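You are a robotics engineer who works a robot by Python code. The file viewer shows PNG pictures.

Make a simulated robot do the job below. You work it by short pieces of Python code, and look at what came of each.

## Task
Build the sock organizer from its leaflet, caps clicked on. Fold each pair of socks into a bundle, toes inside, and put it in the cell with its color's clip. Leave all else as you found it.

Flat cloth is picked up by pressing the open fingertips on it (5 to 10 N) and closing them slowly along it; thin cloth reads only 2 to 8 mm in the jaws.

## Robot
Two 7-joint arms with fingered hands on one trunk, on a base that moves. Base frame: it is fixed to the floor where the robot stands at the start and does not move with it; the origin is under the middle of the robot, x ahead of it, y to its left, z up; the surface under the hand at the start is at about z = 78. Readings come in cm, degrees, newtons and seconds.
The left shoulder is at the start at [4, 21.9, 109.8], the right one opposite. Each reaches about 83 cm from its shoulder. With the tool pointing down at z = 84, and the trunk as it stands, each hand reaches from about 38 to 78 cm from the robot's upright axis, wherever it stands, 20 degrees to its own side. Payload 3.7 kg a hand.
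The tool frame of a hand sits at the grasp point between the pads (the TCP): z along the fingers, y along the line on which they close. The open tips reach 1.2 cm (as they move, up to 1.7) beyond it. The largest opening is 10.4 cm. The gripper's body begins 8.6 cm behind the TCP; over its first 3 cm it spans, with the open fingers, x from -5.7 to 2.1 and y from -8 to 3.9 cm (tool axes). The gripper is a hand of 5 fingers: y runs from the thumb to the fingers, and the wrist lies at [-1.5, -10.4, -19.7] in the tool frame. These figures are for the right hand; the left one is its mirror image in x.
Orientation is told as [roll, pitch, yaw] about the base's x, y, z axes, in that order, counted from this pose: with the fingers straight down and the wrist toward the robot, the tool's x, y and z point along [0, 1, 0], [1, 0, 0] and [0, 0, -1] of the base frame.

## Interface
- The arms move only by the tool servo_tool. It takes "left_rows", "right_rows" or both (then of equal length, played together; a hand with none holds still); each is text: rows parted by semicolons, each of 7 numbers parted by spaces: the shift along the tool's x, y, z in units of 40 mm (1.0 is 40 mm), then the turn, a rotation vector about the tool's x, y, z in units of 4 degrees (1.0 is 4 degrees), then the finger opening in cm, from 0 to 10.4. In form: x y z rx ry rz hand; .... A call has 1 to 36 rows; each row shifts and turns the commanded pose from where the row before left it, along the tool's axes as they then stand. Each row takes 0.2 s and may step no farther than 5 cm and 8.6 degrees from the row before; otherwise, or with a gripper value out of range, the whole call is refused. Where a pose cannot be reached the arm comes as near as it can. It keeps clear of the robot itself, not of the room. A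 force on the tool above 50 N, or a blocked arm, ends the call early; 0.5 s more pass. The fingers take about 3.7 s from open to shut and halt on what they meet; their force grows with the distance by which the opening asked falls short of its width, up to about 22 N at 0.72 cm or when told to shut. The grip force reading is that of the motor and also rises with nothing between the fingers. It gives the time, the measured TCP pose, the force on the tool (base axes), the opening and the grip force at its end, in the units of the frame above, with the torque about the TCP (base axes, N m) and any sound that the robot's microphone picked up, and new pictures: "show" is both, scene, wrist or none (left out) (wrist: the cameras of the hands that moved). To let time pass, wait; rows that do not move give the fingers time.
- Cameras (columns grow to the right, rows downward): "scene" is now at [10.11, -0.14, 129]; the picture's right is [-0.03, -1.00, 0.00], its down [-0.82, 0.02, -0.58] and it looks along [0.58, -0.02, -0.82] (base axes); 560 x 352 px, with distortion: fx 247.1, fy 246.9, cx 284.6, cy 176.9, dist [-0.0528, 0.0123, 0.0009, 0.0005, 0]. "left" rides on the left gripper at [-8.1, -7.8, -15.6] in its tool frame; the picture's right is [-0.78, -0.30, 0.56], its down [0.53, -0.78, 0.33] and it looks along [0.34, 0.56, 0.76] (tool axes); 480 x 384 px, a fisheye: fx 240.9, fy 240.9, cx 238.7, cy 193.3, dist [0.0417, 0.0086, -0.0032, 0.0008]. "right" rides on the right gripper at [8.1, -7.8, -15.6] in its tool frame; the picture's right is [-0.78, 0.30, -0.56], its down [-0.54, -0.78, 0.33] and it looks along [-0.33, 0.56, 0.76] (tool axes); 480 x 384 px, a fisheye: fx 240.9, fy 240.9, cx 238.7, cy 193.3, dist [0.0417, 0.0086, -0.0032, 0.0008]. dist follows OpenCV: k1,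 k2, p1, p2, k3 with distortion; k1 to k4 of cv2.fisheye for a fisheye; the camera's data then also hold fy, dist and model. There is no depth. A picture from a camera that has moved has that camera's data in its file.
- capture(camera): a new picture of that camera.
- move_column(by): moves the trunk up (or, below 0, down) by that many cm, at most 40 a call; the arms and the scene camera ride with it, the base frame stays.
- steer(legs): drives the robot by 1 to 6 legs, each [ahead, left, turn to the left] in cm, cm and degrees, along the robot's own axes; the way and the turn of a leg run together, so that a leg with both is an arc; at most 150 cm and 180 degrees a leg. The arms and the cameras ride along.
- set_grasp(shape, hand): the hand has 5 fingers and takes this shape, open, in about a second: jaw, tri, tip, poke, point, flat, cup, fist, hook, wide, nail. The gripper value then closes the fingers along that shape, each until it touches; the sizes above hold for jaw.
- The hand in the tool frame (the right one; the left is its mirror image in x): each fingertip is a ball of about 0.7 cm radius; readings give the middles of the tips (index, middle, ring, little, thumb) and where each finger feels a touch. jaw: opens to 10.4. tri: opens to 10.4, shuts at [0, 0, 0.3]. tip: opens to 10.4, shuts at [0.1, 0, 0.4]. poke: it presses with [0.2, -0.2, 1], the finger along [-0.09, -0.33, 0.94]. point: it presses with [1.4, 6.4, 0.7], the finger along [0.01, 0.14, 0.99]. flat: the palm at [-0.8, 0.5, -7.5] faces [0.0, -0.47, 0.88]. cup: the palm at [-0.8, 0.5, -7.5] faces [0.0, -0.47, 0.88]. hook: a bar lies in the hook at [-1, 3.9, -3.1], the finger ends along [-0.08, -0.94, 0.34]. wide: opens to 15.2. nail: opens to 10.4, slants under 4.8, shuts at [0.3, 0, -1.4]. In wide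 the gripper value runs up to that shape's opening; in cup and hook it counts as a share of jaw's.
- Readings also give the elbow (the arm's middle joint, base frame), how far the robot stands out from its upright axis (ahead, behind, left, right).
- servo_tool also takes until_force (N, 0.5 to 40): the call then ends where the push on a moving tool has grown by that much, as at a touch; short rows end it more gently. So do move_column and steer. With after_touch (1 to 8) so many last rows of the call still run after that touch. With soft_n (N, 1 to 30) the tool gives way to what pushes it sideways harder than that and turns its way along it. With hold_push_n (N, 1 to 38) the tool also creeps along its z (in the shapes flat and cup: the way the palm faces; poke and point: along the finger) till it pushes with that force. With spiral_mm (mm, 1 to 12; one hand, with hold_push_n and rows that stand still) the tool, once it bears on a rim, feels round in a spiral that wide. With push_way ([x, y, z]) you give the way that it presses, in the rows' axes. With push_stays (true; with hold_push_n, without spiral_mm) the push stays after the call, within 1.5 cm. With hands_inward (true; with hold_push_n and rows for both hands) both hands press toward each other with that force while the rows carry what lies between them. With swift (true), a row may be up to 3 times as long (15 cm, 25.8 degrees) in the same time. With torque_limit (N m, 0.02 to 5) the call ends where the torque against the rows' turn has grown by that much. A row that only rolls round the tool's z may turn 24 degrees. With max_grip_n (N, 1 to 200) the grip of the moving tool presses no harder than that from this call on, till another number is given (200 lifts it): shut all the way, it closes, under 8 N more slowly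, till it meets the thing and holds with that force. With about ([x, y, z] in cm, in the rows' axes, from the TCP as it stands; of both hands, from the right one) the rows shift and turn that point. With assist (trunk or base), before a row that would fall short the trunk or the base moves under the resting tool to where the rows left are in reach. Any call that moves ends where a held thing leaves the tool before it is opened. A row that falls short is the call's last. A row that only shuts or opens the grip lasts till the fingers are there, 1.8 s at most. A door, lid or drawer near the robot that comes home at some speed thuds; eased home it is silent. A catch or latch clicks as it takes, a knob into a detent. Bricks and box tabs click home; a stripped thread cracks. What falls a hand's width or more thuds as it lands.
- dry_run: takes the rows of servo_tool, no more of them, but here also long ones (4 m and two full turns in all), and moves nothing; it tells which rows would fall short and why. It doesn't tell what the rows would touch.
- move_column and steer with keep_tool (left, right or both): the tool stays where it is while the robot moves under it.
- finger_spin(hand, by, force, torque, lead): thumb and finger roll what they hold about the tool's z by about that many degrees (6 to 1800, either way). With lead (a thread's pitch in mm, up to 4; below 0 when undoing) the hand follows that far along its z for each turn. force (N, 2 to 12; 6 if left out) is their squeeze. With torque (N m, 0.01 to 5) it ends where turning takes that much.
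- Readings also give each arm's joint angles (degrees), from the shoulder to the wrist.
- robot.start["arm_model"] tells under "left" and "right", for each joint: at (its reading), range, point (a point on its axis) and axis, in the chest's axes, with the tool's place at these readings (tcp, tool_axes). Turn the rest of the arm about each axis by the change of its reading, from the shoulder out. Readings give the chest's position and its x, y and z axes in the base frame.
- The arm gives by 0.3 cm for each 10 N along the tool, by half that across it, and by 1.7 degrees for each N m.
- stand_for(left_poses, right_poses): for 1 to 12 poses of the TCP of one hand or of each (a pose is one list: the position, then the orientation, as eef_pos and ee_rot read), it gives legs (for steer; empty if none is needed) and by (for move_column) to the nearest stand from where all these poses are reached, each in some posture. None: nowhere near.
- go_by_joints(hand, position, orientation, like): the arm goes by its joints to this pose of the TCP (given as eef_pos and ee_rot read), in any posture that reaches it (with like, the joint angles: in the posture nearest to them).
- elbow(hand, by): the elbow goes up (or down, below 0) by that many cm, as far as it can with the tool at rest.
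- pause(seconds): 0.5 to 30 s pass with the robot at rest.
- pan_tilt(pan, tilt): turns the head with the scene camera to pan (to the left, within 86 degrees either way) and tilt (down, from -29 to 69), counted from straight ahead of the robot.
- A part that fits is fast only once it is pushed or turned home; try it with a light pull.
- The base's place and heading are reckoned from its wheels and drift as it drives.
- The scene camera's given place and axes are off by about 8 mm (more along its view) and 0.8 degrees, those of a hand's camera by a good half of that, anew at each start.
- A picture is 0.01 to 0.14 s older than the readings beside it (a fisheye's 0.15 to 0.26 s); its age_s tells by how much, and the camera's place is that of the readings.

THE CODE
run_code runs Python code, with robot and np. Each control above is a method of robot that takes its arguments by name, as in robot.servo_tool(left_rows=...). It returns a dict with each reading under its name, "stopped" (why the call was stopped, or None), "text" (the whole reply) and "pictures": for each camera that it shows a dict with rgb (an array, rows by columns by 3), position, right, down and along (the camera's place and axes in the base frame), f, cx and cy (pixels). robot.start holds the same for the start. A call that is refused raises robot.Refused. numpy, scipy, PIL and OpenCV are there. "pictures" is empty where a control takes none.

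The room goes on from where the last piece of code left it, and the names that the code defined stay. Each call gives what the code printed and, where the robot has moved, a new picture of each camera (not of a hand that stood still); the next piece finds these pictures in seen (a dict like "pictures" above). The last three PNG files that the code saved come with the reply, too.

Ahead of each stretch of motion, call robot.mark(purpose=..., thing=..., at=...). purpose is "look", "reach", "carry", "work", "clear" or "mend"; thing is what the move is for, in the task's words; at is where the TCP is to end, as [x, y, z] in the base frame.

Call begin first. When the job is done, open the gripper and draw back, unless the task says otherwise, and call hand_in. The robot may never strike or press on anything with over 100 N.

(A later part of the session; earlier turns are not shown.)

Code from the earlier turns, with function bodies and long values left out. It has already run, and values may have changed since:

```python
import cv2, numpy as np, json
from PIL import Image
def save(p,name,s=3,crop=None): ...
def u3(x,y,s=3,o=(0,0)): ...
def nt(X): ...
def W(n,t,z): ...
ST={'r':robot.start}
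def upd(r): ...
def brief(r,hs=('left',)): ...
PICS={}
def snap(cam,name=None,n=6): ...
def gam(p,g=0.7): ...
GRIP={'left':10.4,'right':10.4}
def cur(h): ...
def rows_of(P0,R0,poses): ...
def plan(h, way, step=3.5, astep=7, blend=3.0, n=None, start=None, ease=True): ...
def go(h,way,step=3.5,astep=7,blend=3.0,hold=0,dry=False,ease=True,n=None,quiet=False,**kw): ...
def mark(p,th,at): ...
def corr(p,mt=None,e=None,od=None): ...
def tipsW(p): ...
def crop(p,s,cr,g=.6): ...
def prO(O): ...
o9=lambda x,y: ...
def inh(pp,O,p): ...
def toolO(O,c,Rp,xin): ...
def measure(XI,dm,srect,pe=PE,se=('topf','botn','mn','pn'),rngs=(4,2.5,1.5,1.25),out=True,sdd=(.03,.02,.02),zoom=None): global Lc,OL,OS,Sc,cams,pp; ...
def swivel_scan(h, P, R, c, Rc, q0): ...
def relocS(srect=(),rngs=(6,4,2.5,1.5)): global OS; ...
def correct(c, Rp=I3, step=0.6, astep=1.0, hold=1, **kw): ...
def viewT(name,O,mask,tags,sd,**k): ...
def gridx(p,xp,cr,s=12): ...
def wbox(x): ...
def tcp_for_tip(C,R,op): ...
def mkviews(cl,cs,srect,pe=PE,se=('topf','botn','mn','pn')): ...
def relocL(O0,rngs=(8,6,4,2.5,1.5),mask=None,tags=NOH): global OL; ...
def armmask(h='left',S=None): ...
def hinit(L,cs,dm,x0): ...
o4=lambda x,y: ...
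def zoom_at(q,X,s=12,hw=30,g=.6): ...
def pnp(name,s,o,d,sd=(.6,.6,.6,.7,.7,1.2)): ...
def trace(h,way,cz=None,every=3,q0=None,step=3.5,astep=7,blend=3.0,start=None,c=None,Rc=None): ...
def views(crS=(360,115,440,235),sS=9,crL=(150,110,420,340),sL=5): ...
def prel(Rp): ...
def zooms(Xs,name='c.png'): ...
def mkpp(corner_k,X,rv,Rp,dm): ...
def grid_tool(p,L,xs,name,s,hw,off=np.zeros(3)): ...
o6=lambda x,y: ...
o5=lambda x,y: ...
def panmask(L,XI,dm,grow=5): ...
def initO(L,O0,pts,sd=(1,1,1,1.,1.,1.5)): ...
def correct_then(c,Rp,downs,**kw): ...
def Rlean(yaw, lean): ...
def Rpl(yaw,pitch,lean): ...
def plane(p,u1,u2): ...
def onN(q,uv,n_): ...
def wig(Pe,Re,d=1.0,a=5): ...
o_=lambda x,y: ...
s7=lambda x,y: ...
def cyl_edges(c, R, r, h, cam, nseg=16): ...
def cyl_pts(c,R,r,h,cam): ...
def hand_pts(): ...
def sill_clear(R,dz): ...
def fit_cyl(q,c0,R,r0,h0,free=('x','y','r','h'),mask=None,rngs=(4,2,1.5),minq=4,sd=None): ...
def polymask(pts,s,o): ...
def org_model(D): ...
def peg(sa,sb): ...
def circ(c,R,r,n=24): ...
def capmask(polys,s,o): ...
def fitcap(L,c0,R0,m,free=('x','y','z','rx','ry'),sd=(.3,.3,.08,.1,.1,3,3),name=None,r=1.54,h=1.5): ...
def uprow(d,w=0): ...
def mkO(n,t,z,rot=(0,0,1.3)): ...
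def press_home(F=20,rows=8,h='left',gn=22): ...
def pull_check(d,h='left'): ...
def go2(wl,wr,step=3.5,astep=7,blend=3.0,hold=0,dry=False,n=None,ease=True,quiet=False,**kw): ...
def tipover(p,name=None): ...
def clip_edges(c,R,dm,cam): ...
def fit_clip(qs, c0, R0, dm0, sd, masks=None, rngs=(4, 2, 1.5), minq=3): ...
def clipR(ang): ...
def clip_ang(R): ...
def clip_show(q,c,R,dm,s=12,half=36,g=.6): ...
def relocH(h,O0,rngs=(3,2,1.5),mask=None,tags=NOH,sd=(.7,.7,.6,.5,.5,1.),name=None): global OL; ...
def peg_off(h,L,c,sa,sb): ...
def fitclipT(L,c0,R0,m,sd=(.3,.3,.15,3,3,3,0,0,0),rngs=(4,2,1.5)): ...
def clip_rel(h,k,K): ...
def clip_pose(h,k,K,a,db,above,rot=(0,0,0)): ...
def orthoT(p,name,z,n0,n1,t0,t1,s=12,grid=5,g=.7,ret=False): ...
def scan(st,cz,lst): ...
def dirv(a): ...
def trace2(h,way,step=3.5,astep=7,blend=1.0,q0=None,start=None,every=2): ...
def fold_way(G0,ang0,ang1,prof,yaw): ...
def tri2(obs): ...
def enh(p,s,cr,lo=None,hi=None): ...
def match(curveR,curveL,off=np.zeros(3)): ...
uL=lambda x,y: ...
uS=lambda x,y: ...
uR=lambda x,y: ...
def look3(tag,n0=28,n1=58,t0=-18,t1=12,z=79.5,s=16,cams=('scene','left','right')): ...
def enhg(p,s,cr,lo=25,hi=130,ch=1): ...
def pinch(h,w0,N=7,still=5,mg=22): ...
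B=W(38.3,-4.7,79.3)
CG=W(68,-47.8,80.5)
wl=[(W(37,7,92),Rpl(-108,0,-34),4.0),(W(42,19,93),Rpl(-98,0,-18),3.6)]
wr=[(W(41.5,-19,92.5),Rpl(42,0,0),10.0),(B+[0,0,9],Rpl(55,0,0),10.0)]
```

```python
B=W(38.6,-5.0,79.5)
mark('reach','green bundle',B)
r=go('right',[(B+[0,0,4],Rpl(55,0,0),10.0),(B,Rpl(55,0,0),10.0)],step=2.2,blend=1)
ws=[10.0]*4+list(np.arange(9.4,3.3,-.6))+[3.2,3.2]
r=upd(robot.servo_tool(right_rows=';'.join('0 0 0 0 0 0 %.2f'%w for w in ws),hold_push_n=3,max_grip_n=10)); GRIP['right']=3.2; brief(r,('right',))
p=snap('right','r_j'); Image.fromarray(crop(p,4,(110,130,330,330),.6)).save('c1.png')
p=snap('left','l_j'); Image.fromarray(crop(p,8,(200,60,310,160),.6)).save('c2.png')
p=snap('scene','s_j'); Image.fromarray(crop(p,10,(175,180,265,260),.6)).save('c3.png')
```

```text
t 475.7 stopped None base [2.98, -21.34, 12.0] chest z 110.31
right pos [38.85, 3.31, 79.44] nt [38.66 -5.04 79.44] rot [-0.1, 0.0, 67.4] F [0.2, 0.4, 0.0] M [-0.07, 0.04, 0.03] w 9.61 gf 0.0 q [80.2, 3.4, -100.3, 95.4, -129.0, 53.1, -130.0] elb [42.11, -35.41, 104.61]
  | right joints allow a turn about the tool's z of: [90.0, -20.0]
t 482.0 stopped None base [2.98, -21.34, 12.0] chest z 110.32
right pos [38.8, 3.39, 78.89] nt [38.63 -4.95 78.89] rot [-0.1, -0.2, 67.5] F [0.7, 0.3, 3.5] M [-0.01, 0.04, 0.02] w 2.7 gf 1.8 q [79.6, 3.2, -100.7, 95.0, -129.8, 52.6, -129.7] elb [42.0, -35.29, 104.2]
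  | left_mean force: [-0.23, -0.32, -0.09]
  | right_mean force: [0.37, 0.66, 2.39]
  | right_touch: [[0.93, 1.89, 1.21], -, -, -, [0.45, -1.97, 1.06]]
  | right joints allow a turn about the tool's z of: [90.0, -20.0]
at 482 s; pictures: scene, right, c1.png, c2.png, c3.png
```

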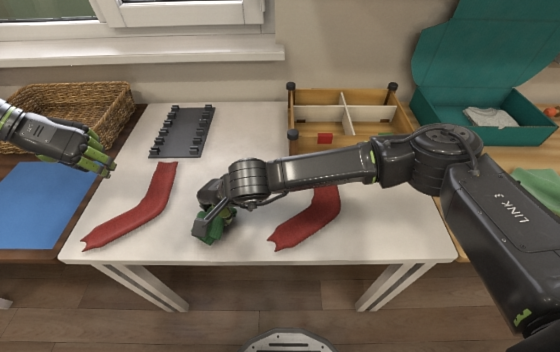

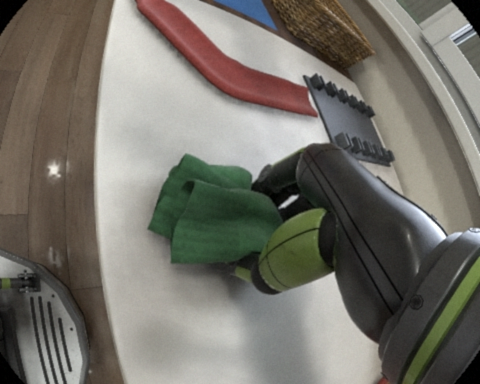

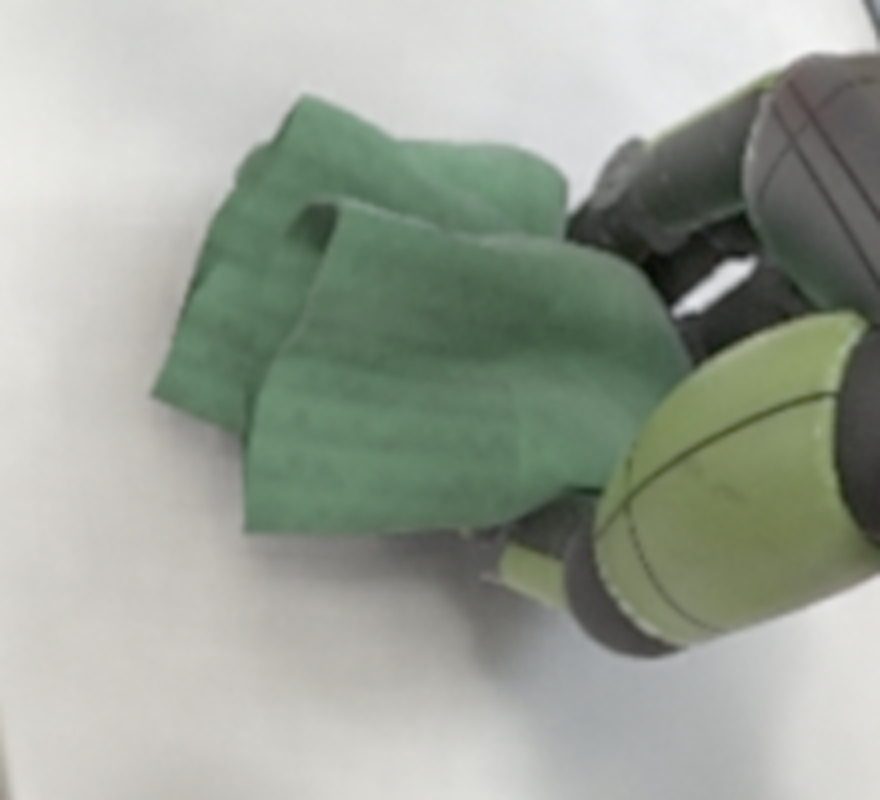

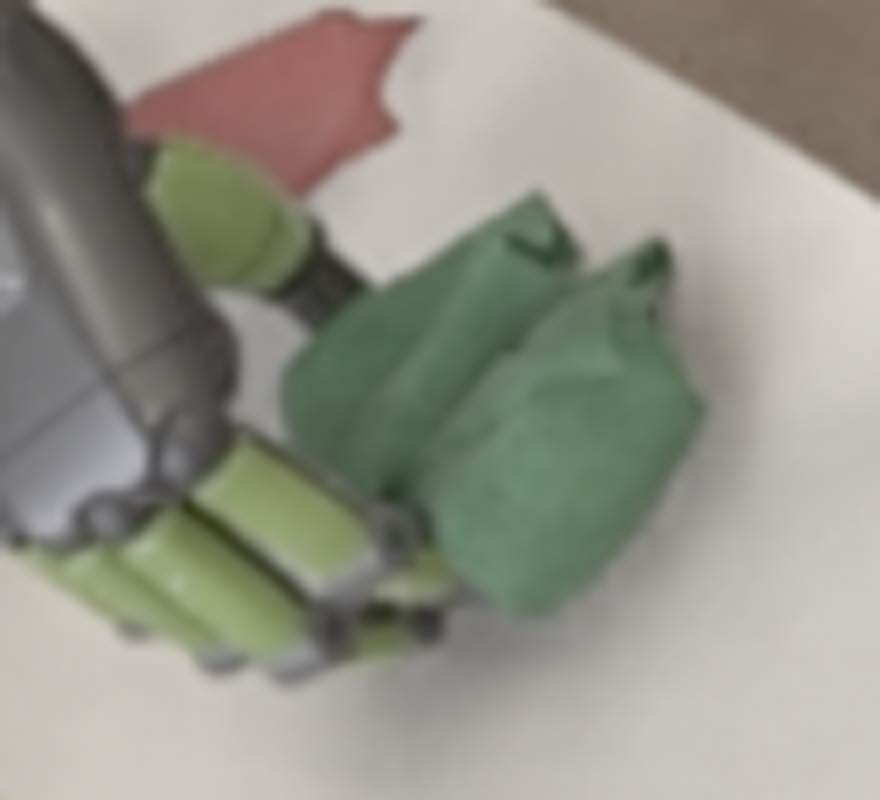

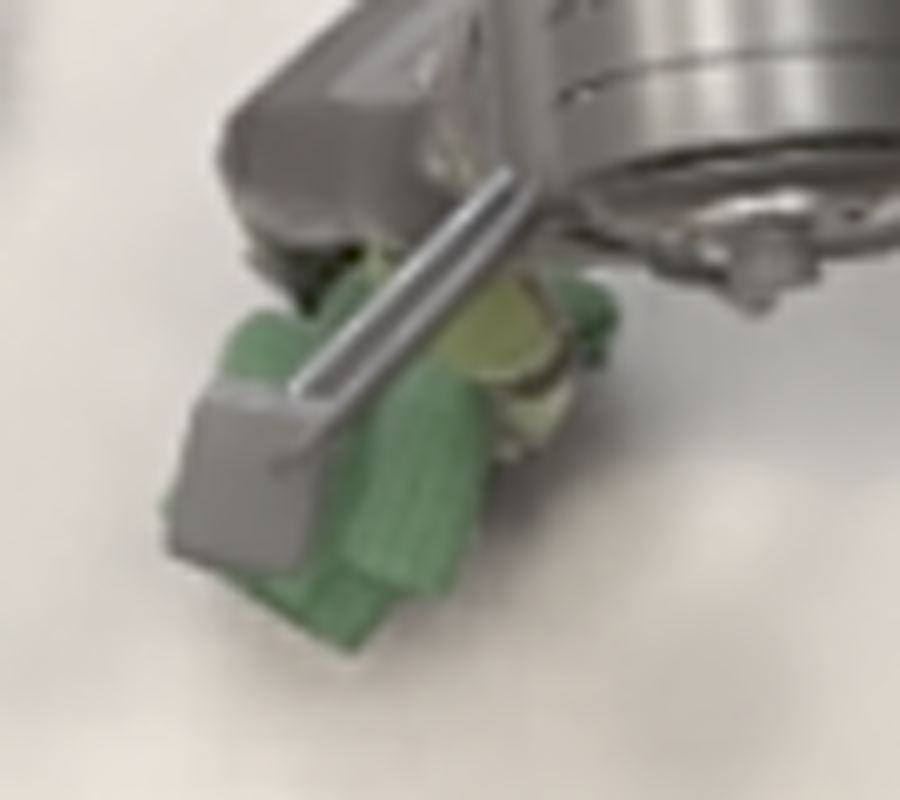

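```python
mark('carry','green bundle',CG)
ws=[2.7,2.3,1.9,1.9]
r=upd(robot.servo_tool(right_rows=';'.join('0 0 0 0 0 0 %.2f'%w for w in ws),hold_push_n=2,max_grip_n=8)); GRIP['right']=1.9; brief(r,('right',))
P,R=cur('right')[:2]
r=go('right',[(P+[0,0,6],R,1.9)],step=1.2)
p=snap('right','r_k'); Image.fromarray(crop(p,4,(110,130,330,330),.6)).save('c1.png')
p=snap('left','l_k'); Image.fromarray(crop(p,8,(180,50,310,160),.6)).save('c2.png')
p=snap('scene','s_k'); Image.fromarray(crop(p,10,(165,165,265,260),.6)).save('c3.png')
```

```text
t 483.9 stopped None base [2.98, -21.34, 12.0] chest z 110.31
right pos [38.8, 3.39, 78.92] nt [38.63 -4.95 78.92] rot [-0.1, -0.2, 67.5] F [0.7, 1.0, 2.8] M [-0.02, 0.05, 0.02] w 1.73 gf 1.1 q [79.6, 3.3, -100.7, 95.0, -129.8, 52.6, -129.7] elb [41.99, -35.3, 104.29]
  | left_mean force: [-0.4, -0.27, -0.02]
  | right_mean force: [0.56, 0.88, 2.27]
  | right_touch: [[1.02, 1.6, 1.17], -, -, -, -]
  | right joints allow a turn about the tool's z of: [90.0, -20.0]
t 485.9 stopped None base [2.98, -21.34, 12.0] chest z 110.31
right pos [38.83, 3.34, 84.77] nt [38.65 -5.01 84.77] rot [-0.1, 0.0, 67.4] F [0.1, 0.3, -0.4] M [-0.05, 0.02, 0.02] w 1.51 gf 0.4 q [86.0, 4.0, -96.5, 98.3, -122.4, 56.8, -131.0] elb [42.61, -35.6, 107.91]
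  | right joints allow a turn about the tool's z of: [90.0, -20.0]
at 486 s; pictures: scene, right, c1.png, c2.png, c3.png
```

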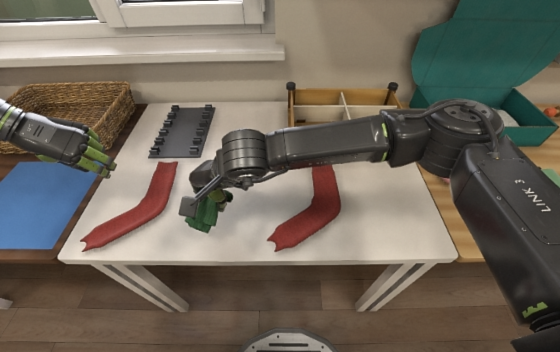

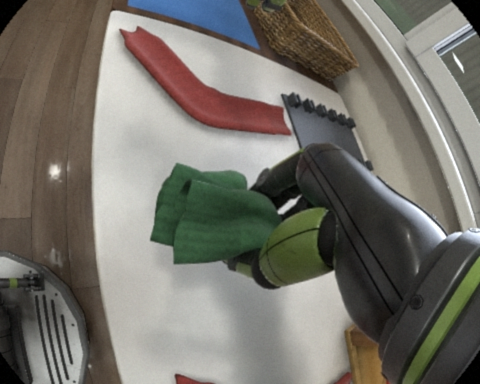

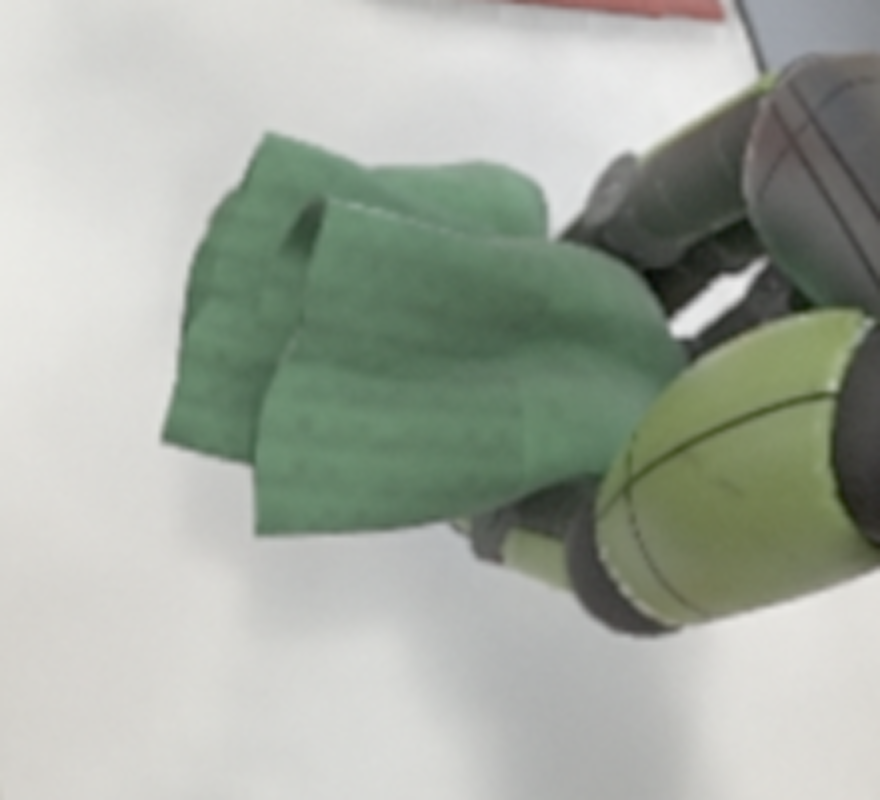

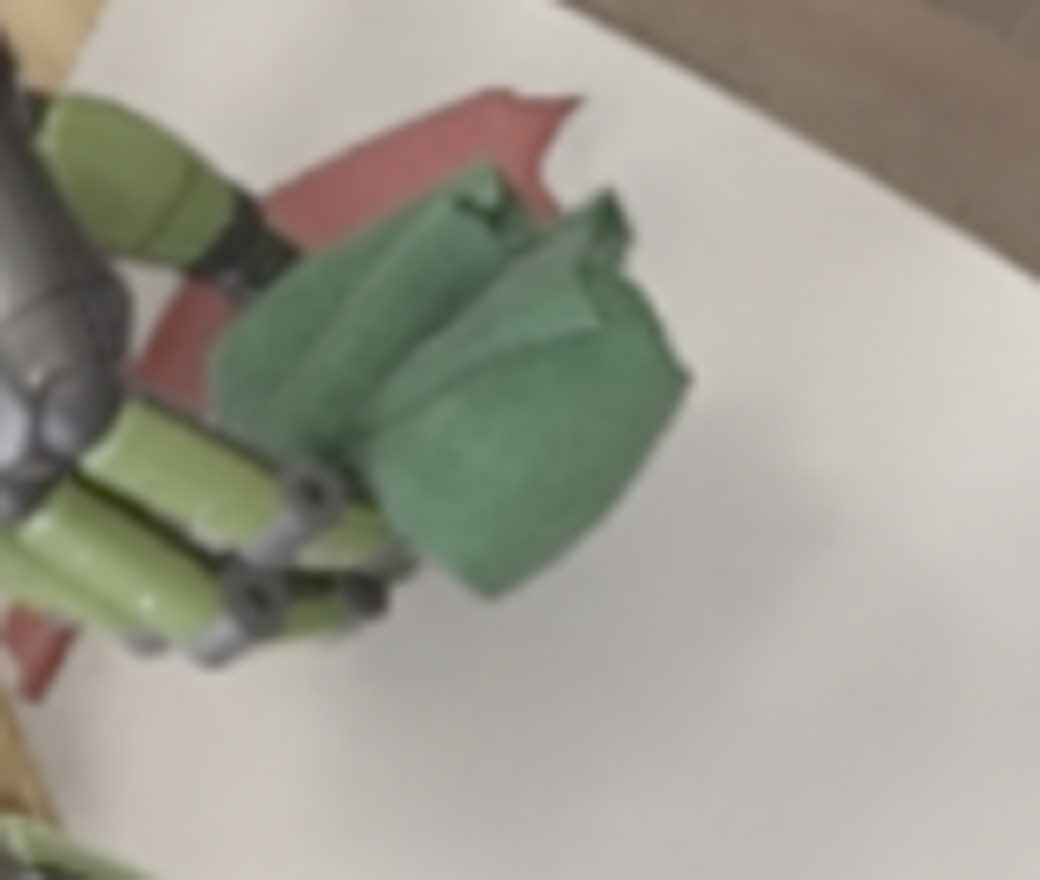

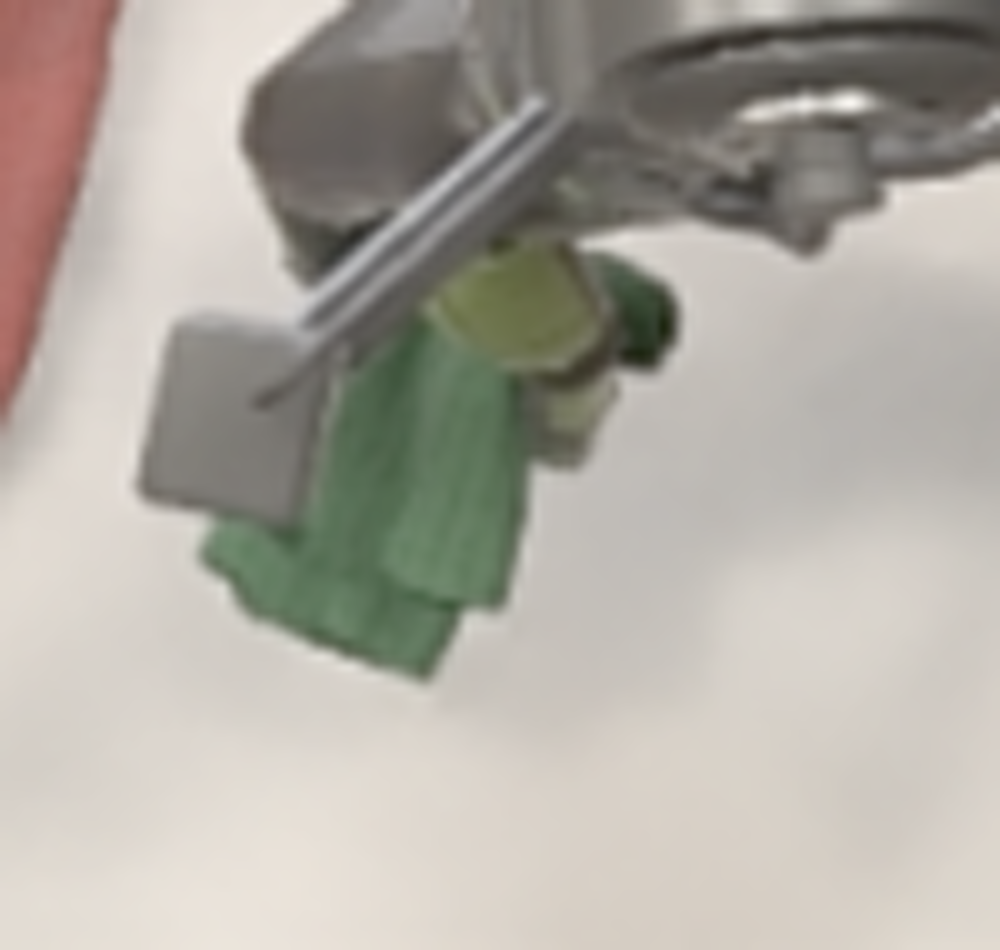

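```python
CG=W(68.3,-48.3,80.3)
mark('carry','green bundle',CG)
way=[(W(40.5,-8,90),Rpl(51,0,0),1.4),(W(52,-27,95),Rpl(26,0,0),1.4),(CG+[0,0,14.5],Rpl(2,0,0),1.4),(CG+[0,0,11],Rpl(0,0,0),1.4)]
r=go('right',way,step=2.8,astep=5,blend=4)
p=snap('right','r_l'); save(gam(p,.6),'c1.png',2)
orthoT(p,'c2.png',86.0,54,84,-62,-32,s=24)
p=snap('scene','s_l'); Image.fromarray(crop(p,6,(275,60,435,175),.6)).save('c3.png')
```

```text
t 491.2 stopped None base [2.98, -21.34, 12.0] chest z 110.3
right pos [76.92, -32.77, 91.24] nt [ 68.17 -48.4   91.24] rot [0.1, -0.2, 12.1] F [0.2, 0.3, -0.2] M [-0.05, 0.03, 0.02] w 0.9 gf 0.2 q [90.4, 33.8, -89.3, 57.2, -106.7, 57.1, -151.9] elb [41.7, -51.9, 110.6]
  | right joints allow a turn about the tool's z of: [70.0, -10.0]
at 491 s; pictures: scene, right, c1.png, c2.png, c3.png
```

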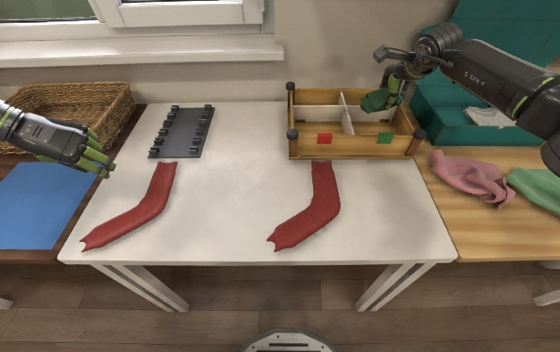

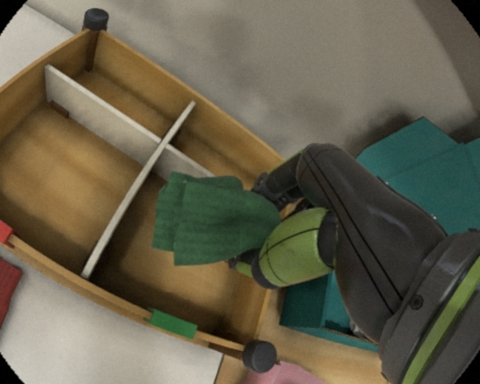

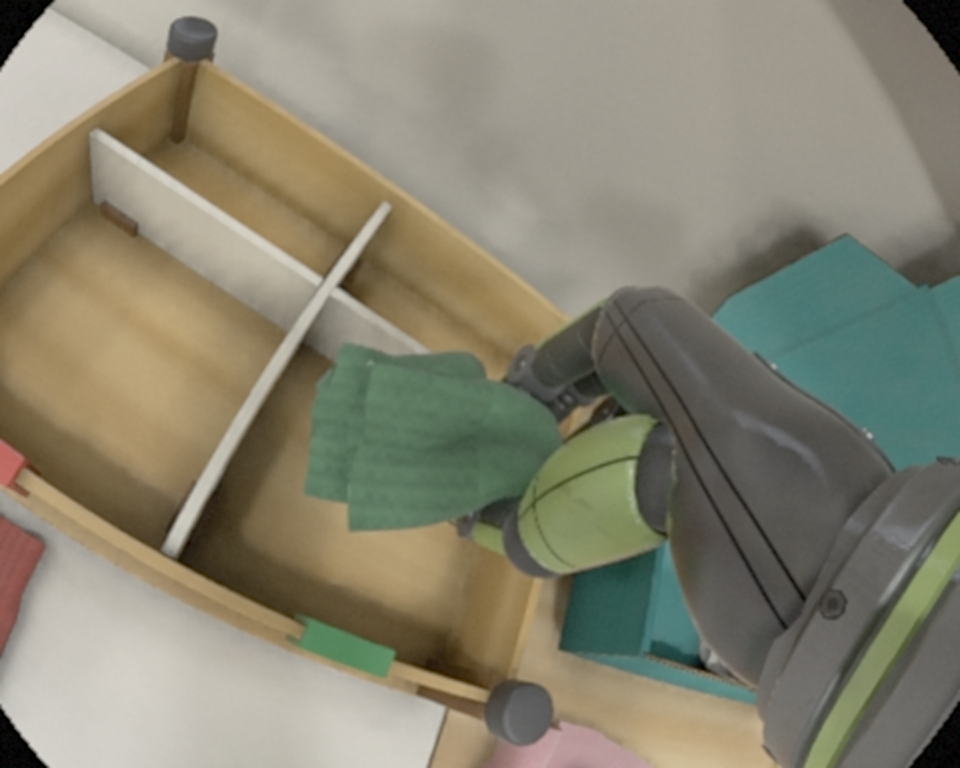

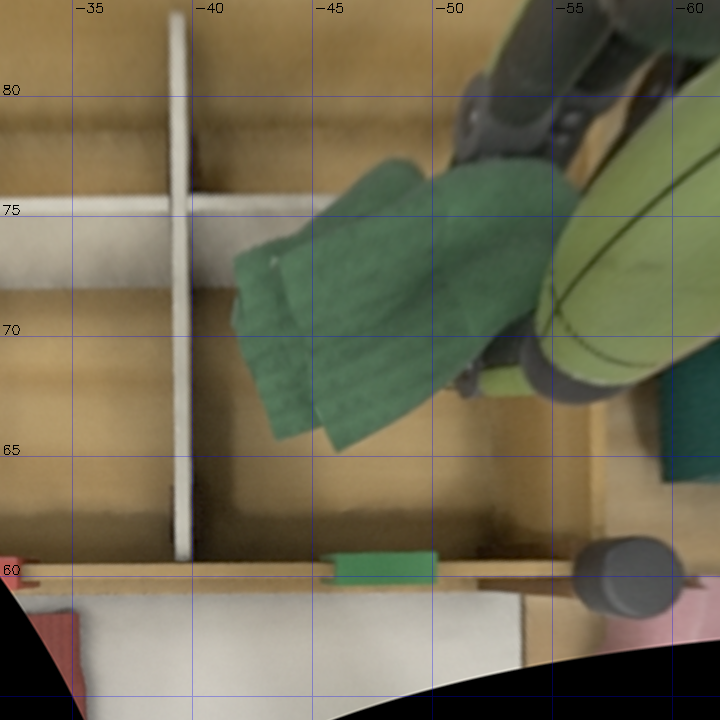

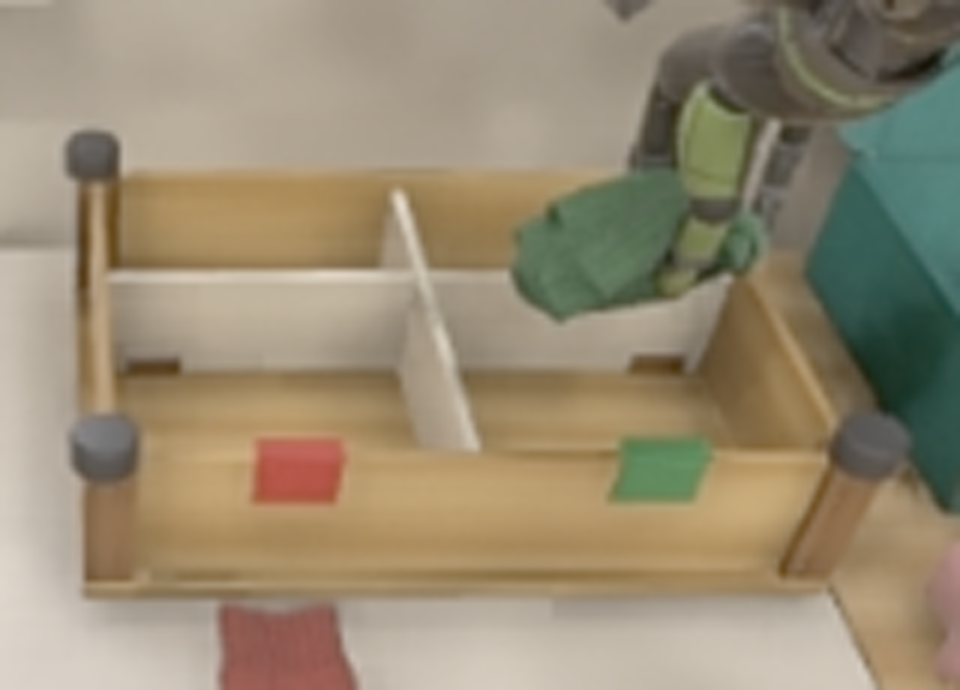

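```python
CG=W(68.1,-48.5,80.5)
mark('carry','green bundle',CG)
r=go('right',[(CG,Rpl(0,0,0),1.4)],step=1.6,until_force=5)
if not r['stopped']:
    mark('clear','green bundle',CG+[0,0,13])
    r=upd(robot.servo_tool(right_rows='0 0 0 0 0 0 3.5;0 0 0 0 0 0 5.5;0 0 0 0 0 0 7.6')); GRIP['right']=7.6; brief(r,('right',))
p=snap('right','r_m'); save(gam(p,.6),'c1.png',2)
p=snap('scene','s_m'); Image.fromarray(crop(p,6,(275,60,435,175),.6)).save('c3.png')
```

```text
t 496.2 stopped None base [2.98, -21.34, 12.0] chest z 110.3
right pos [76.83, -32.83, 80.56] nt [ 68.07 -48.44  80.56] rot [0.0, 0.5, 12.2] F [0.2, 0.0, 0.6] M [-0.04, 0.04, 0.02] w 0.9 gf 0.1 q [80.5, 31.5, -91.3, 52.5, -109.9, 46.7, -150.7] elb [41.69, -50.81, 105.69]
  | right joints allow a turn about the tool's z of: [60.0, -10.0]
t 498.5 stopped None base [2.98, -21.34, 12.0] chest z 110.3
right pos [76.83, -32.84, 80.55] nt [ 68.07 -48.45  80.55] rot [-0.1, 0.5, 12.1] F [0.1, 0.2, -0.1] M [-0.04, 0.02, 0.02] w 7.63 gf 0.1 q [80.5, 31.5, -91.3, 52.5, -109.9, 46.7, -150.7] elb [41.69, -50.81, 105.69]
  | left_mean force: [-0.37, -0.3, -0.03]
  | right_mean force: [0.24, 0.23, 0.11]
  | right joints allow a turn about the tool's z of: [60.0, -10.0]
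at 499 s; pictures: scene, right, c1.png, c3.png
```

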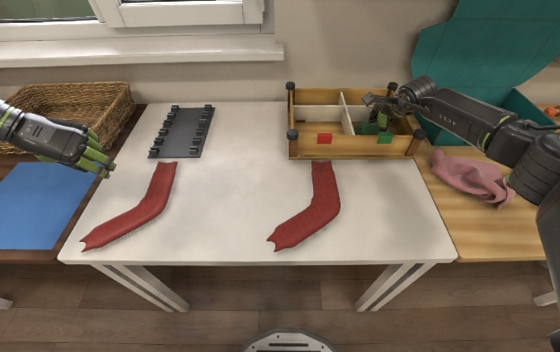

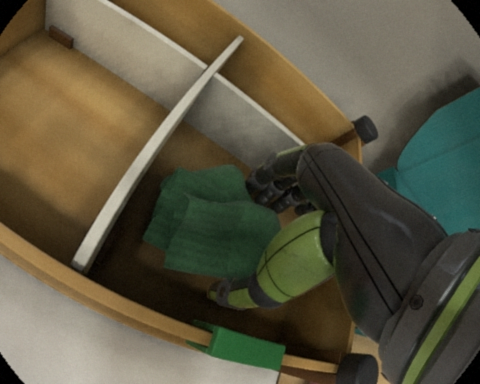

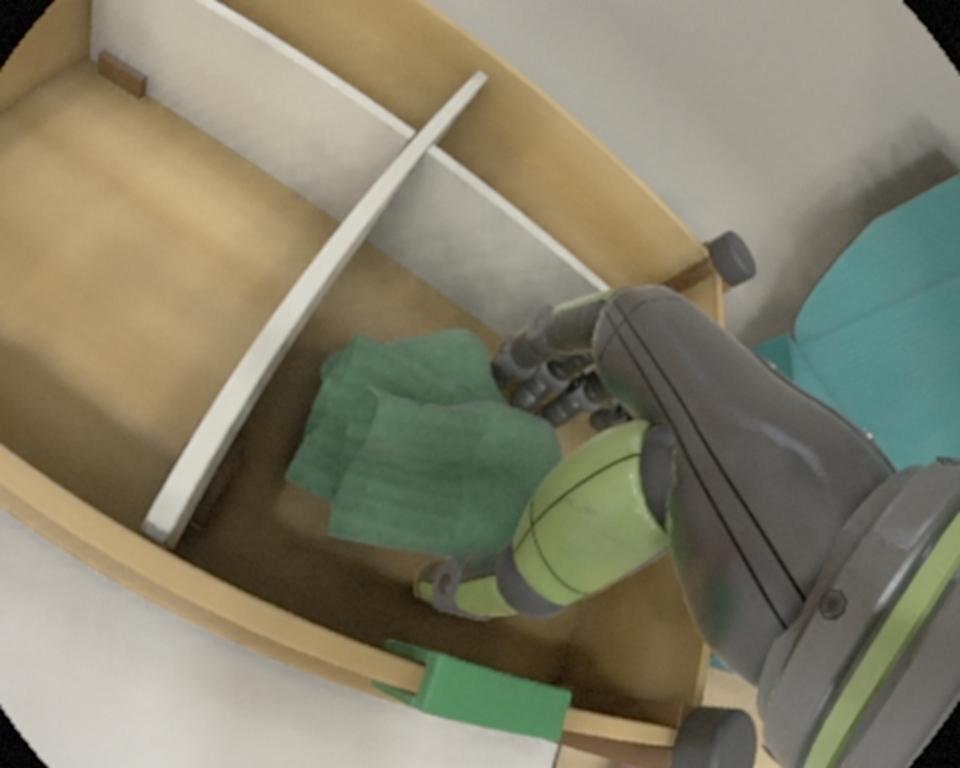

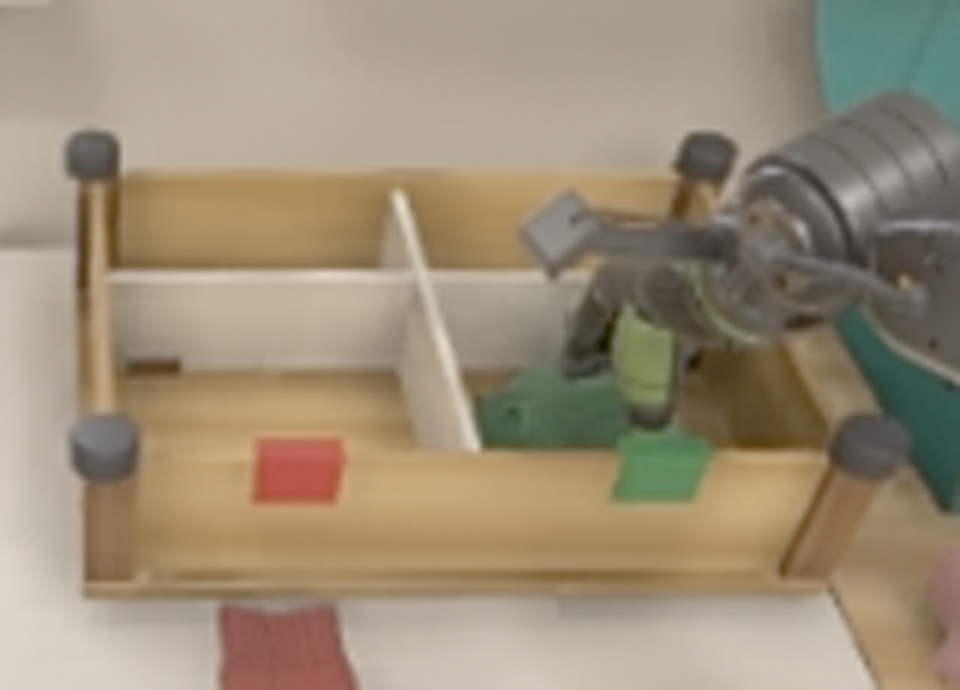

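```python
p=PICS['s_m']; q=corr(p)
s=10; n0,n1,t0,t1=26,62,-38,32
raw=orthoT(q,None,78.0,n0,n1,t0,t1,s=s,ret=True).astype(float)
m=((raw[...,0]-raw[...,1])>35)&(raw[...,1]<130)&((raw[...,1]-raw[...,2])<18)
from scipy import ndimage as ndi
lab,k=ndi.label(ndi.binary_opening(m,iterations=1)); sz=ndi.sum(m,lab,range(1,k+1)); idx=np.argsort(sz)[::-1][:2]+1
def pts(l):
    r_,c_=np.nonzero(lab==l); return np.c_[n1-(r_+.5)/s,t1-(c_+.5)/s]
PS=sorted([pts(l) for l in idx],key=lambda a:-a[:,1].mean()); R1p,R2p=PS
print(len(R1p)/100,len(R2p)/100,R1p.mean(0),R2p.mean(0))
from scipy.spatial import cKDTree
from scipy.optimize import minimize
M1=ndi.gaussian_filter((lab==idx[np.argmax([pts(l)[:,1].mean() for l in idx])]).astype(float),3)
def Tf(x,P):
    a=np.radians(x[2]); Rm=np.array([[np.cos(a),-np.sin(a)],[np.sin(a),np.cos(a)]]); return (P-R2p.mean(0))@Rm.T+x[:2]
def cost(x):
    Q=Tf(x,R2p[::5]); return -ndi.map_coordinates(M1,[(n1-Q[:,0])*s-.5,(t1-Q[:,1])*s-.5],order=1).mean()
res=minimize(cost,np.r_[R1p.mean(0),0],method='Nelder-Mead'); XT=res.x; print(XT,res.fun)
im=orthoT(q,None,78.0,n0,n1,t0,t1,s=20)
Q=Tf(XT,R2p); mm=np.zeros(im.shape[:2],np.uint8)
for a in Q: cv2.circle(mm,(int((t1-a[1])*20),int((n1-a[0])*20)),2,1,-1)
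cs,_=cv2.findContours(mm,cv2.RETR_EXTERNAL,cv2.CHAIN_APPROX_NONE); cv2.drawContours(im,cs,-1,(255,255,0),1)
Image.fromarray(im).save('o.png')
for P_,nm in ((R1p,'r1'),(R2p,'r2')):
    for n_ in (56,54,53,52,50,47):
        a=P_[np.abs(P_[:,0]-n_)<.15]; print(nm,n_,a[:,1].min().round(2),a[:,1].max().round(2))
    print('nmax',P_[:,0].max())
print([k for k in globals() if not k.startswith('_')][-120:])
```

```text
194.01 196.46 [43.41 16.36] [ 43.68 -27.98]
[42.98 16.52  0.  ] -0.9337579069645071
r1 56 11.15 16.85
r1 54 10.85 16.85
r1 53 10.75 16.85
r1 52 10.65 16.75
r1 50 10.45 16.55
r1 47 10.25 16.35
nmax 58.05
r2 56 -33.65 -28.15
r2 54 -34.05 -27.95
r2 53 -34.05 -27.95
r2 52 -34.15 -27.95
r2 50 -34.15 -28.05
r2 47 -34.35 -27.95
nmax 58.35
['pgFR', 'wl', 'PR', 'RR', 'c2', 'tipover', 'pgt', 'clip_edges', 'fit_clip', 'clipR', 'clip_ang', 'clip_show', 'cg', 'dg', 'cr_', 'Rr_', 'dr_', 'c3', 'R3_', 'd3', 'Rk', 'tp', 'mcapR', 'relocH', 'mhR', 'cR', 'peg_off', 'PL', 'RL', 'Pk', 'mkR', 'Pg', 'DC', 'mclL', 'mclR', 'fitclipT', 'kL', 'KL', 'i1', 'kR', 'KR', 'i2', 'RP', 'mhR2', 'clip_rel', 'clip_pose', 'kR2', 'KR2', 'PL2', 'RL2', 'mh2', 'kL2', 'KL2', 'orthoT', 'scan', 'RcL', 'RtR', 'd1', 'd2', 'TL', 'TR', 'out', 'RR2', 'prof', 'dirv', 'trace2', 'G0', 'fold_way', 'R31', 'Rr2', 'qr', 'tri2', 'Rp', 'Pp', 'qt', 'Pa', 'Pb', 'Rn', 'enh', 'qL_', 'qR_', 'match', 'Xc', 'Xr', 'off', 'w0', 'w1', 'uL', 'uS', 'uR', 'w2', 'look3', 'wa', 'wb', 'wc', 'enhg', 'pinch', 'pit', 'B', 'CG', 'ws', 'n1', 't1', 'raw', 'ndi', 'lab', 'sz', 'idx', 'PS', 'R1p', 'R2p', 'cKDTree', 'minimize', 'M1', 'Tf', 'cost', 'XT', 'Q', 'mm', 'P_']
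at 499 s; pictures: o.png
```

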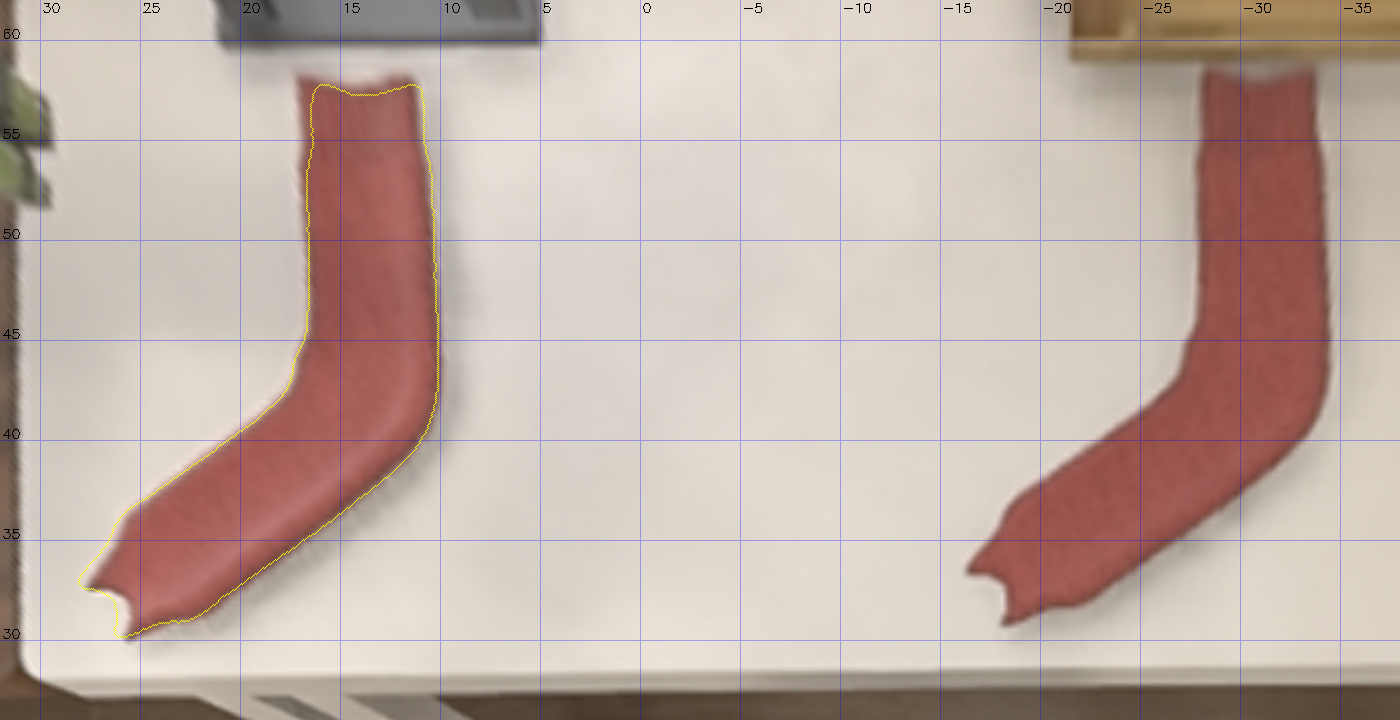

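```python
P,R=cur('right')[:2]
mark('clear','green bundle',P+[0,0,12])
r=go('right',[(P+[0,0,12],R,7.6)],step=2.2)
p=snap('right','r_n'); Image.fromarray(crop(p,5,(80,150,290,350),.55)).save('c1.png')
p=snap('scene','s_n'); Image.fromarray(crop(p,6,(275,60,435,175),.6)).save('c3.png')
CU=W(53.3,-31.0,79.45); TO=W(34.7,-21.0,78.9)
RcL=Rpl(-90,0,-6); RtR=Rpl(34,0,0)
wr=[(W(58,-46,94),Rpl(3,0,0),8),(W(42,-33,92),Rpl(20,0,0),5),(TO+[0,0,6],RtR,3.6)]
wl=[(W(48,-4,92),Rpl(-92,0,-12),3.6),(W(52,-26,90),Rpl(-90,0,-8),3.6),(CU+[0,0,6],RcL,3.6)]
qr=trace2('right',wr+[(TO,RtR,3.6)],every=3); ql=trace2('left',wl+[(CU,RcL,3.6)],every=3)
```

```text
t 500.8 stopped None base [2.98, -21.34, 12.0] chest z 110.3
right pos [76.77, -32.9, 92.52] nt [ 68.   -48.5   92.52] rot [0.0, 0.5, 12.1] F [0.2, 0.3, -0.2] M [-0.03, 0.02, 0.01] w 7.67 gf 0.0 q [91.5, 33.7, -88.6, 56.7, -105.8, 59.2, -153.1] elb [41.69, -51.8, 111.21]
  | right joints allow a turn about the tool's z of: [70.0, -10.0]
0 [ 67. -48.  93.] [  92   35  -89   61 -107   60 -151] err 0.01 mg 21 elb [ 29. -60. 111.] wr [ 57. -50. 112.] cam [ 59. -40. 108.]
3 [ 58. -46.  94.] [  94   49  -90   91 -112   65 -136] err 0.02 mg 36 elb [ 25. -66. 112.] wr [ 48. -48. 114.] cam [ 50. -38. 110.]
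6 [ 50. -40.  93.] [  94   52  -90  110 -116   68 -127] err 0.01 mg 34 elb [ 23. -67. 112.] wr [ 40. -43. 113.] cam [ 41. -33. 109.]
9 [ 43. -34.  92.] [  93   50  -90  126 -119   71 -118] err 0.01 mg 18 elb [ 24. -66. 111.] wr [ 33. -38. 112.] cam [ 33. -29. 108.]
12 [ 38. -26.  88.] [  88   39  -93  130 -129   73 -110] err 0.01 mg 14 elb [ 28. -62. 109.] wr [ 29. -32. 108.] cam [ 27. -23. 104.]
15 [ 35. -21.  82.] [  80   29  -99  128 -141   72 -106] err 0.01 mg 16 elb [ 31. -57. 105.] wr [ 27. -28. 102.] cam [ 24. -19.  98.]
17 [ 35. -21.  79.] [  76   28 -102  126 -147   70 -105] err 0.00 mg 17 elb [ 30. -57. 103.] wr [ 27. -28.  99.] cam [ 24. -19.  95.]
0 [42. 18. 93.] [ 41  71 -23  89 112 -91 -90] err 0.01 mg 24 elb [ 11.  30. 103.] wr [ 39.  29. 112.] cam [ 31.  27. 105.]
3 [45.  8. 93.] [ 48  61 -29  96 103 -88 -72] err 0.01 mg 27 elb [ 16.  27. 101.] wr [ 42.  19. 112.] cam [ 34.  17. 105.]
6 [47. -2. 92.] [ 56  47 -37  97  93 -86 -57] err 0.01 mg 29 elb [22. 23. 99.] wr [ 45.   9. 112.] cam [ 36.   7. 106.]
9 [ 49. -12.  91.] [ 61  32 -45  93  84 -84 -46] err 0.01 mg 31 elb [27. 16. 98.] wr [ 47.  -1. 111.] cam [ 39.  -4. 105.]
12 [ 51. -22.  90.] [ 66  17 -51  82  77 -81 -41] err 0.01 mg 34 elb [31.  8. 99.] wr [ 50. -11. 110.] cam [ 41. -14. 105.]
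15 [ 53. -30.  86.] [ 67   3 -55  63  73 -74 -44] err 0.02 mg 26 elb [32.  0. 99.] wr [ 53. -20. 106.] cam [ 43. -23. 101.]
18 [ 53. -31.  79.] [ 62   1 -57  57  72 -68 -50] err 0.00 mg 24 elb [31. -1. 96.] wr [ 53. -21.  99.] cam [ 44. -23.  94.]
at 501 s; pictures: scene, right, c1.png, c3.png
```

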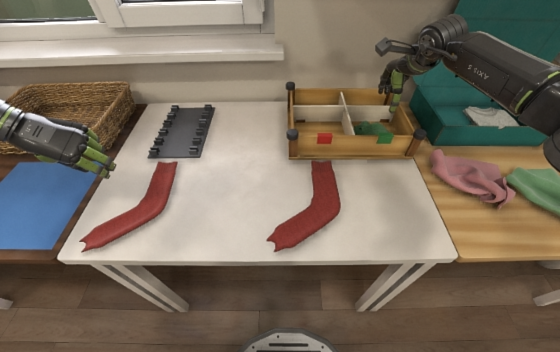

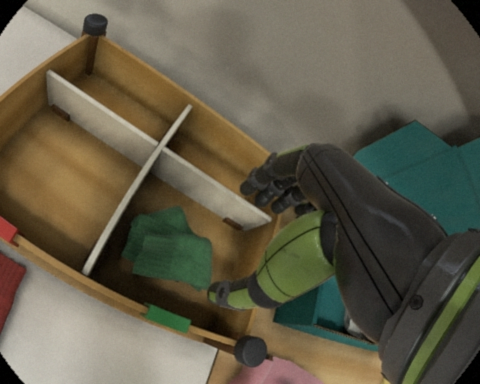

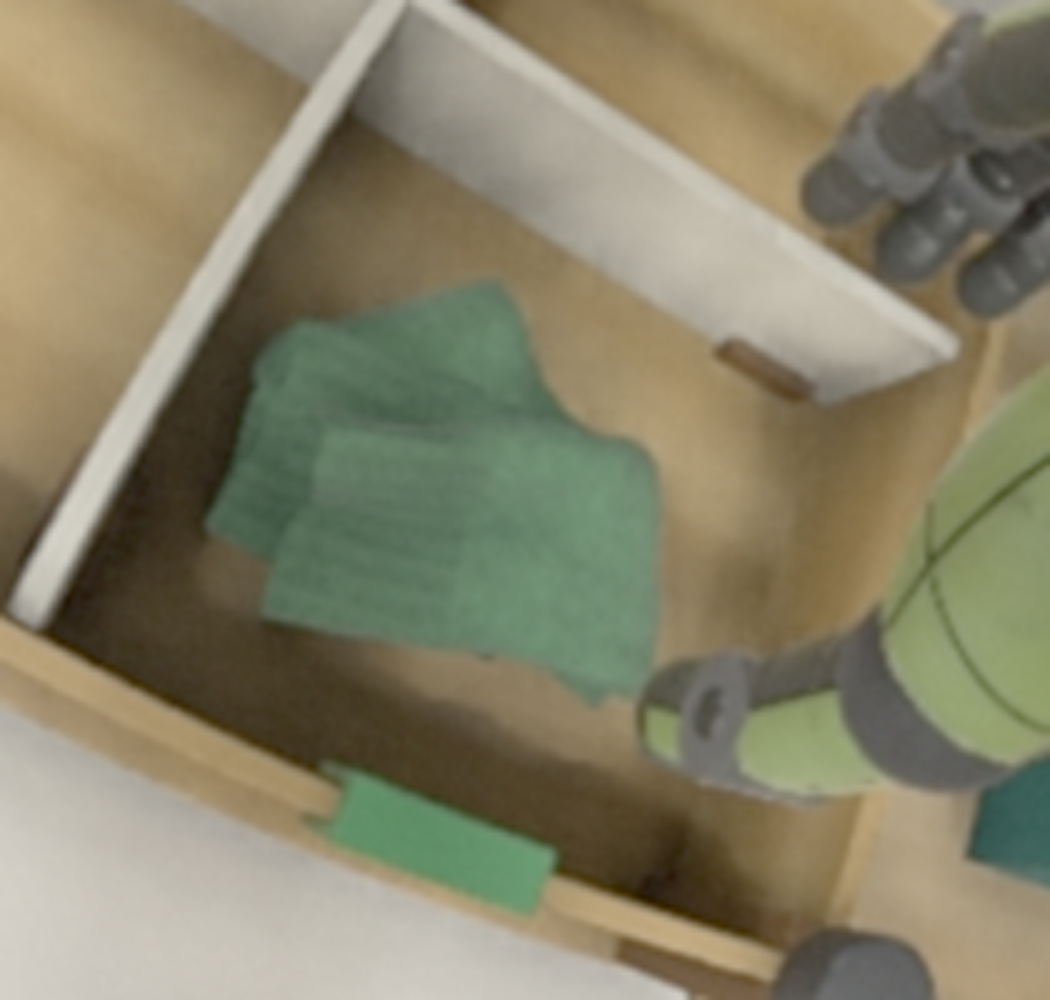

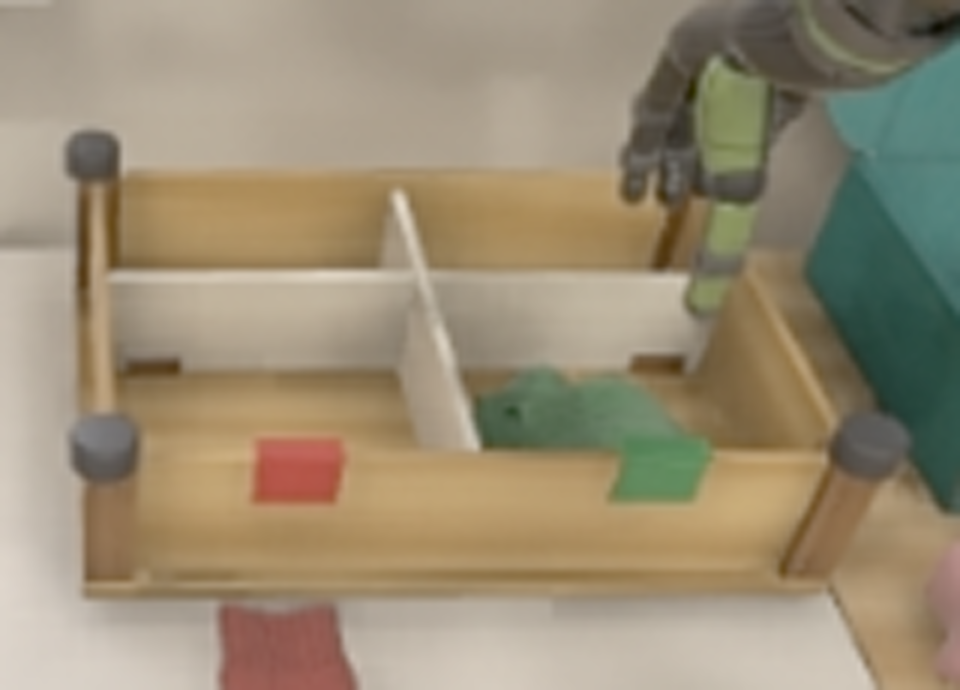

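```python
def keypts(h,P,R):
    sx=1 if h=='right' else -1
    K=np.array([[0,5,0],[0,-5,0],[0,6,-4],[-4,5,-5],[0,-5,-5],[0,1,-9],[-3.5,1,-9],[-1.5,-5,-13],[-1.5,-10.4,-19.7],[8.1,-7.8,-15.6]],float); K[:,0]*=sx
    return P+K@R.T
def mind(wl,wr,n,**kw):
    _,pl=plan('left',wl,n=n,**kw); _,pr=plan('right',wr,n=n,**kw)
    return [round(float(np.linalg.norm(keypts('left',*a[:2])[:,None]-keypts('right',*b[:2])[None],axis=2).min()),0) for a,b in zip(pl,pr)]
wl1=[(W(48,-6,92),Rpl(-92,0,-12),3.6)]
wr1=[(W(58,-46,94),Rpl(3,0,0),8),(W(42,-33,92),Rpl(20,0,0),5),(W(37,-24.5,88),Rpl(30,0,0),3.6)]
wl2=[(W(52,-26,90),Rpl(-90,0,-8),3.6),(CU+[0,0,6],RcL,3.6)]
wr2=[(TO+[0,0,6],RtR,3.6)]
# one flowing path: the right hand leads
(PL0,RL0),pl=plan('left',wl1+wl2,n=22); (PR0,RR0),pr=plan('right',wr1+wr2,n=18)
pl=[(PL0,RL0,3.6)]*2+pl; pr=pr+[pr[-1]]*6
print([round(float(np.linalg.norm(keypts('left',*a[:2])[:,None]-keypts('right',*b[:2])[None],axis=2).min()),0) for a,b in zip(pl,pr)])
print(robot.dry_run(left_rows=rows_of(PL0,RL0,pl),right_rows=rows_of(PR0,RR0,pr))['text'])
```

```text
[57.0, 56.0, 54.0, 51.0, 47.0, 43.0, 39.0, 35.0, 32.0, 29.0, 24.0, 19.0, 14.0, 10.0, 8.0, 8.0, 9.0, 10.0, 11.0, 11.0, 11.0, 10.0, 9.0, 9.0]
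every row is in reach
left fingertips at the last pose, as now bent (base frame): [[58.3, -21.6, 84.9], [60.0, -21.2, 85.1], [60.3, -17.9, 91.1], [61.3, -17.6, 92.0], [58.0, -16.4, 85.1]]
right fingertips at the last pose, as now bent (base frame): [[40.9, -9.5, 84.4], [42.1, -10.8, 84.4], [43.4, -11.8, 84.7], [44.5, -12.8, 86.2], [35.1, -16.6, 84.4]]
at 501 s; pictures: scene
```

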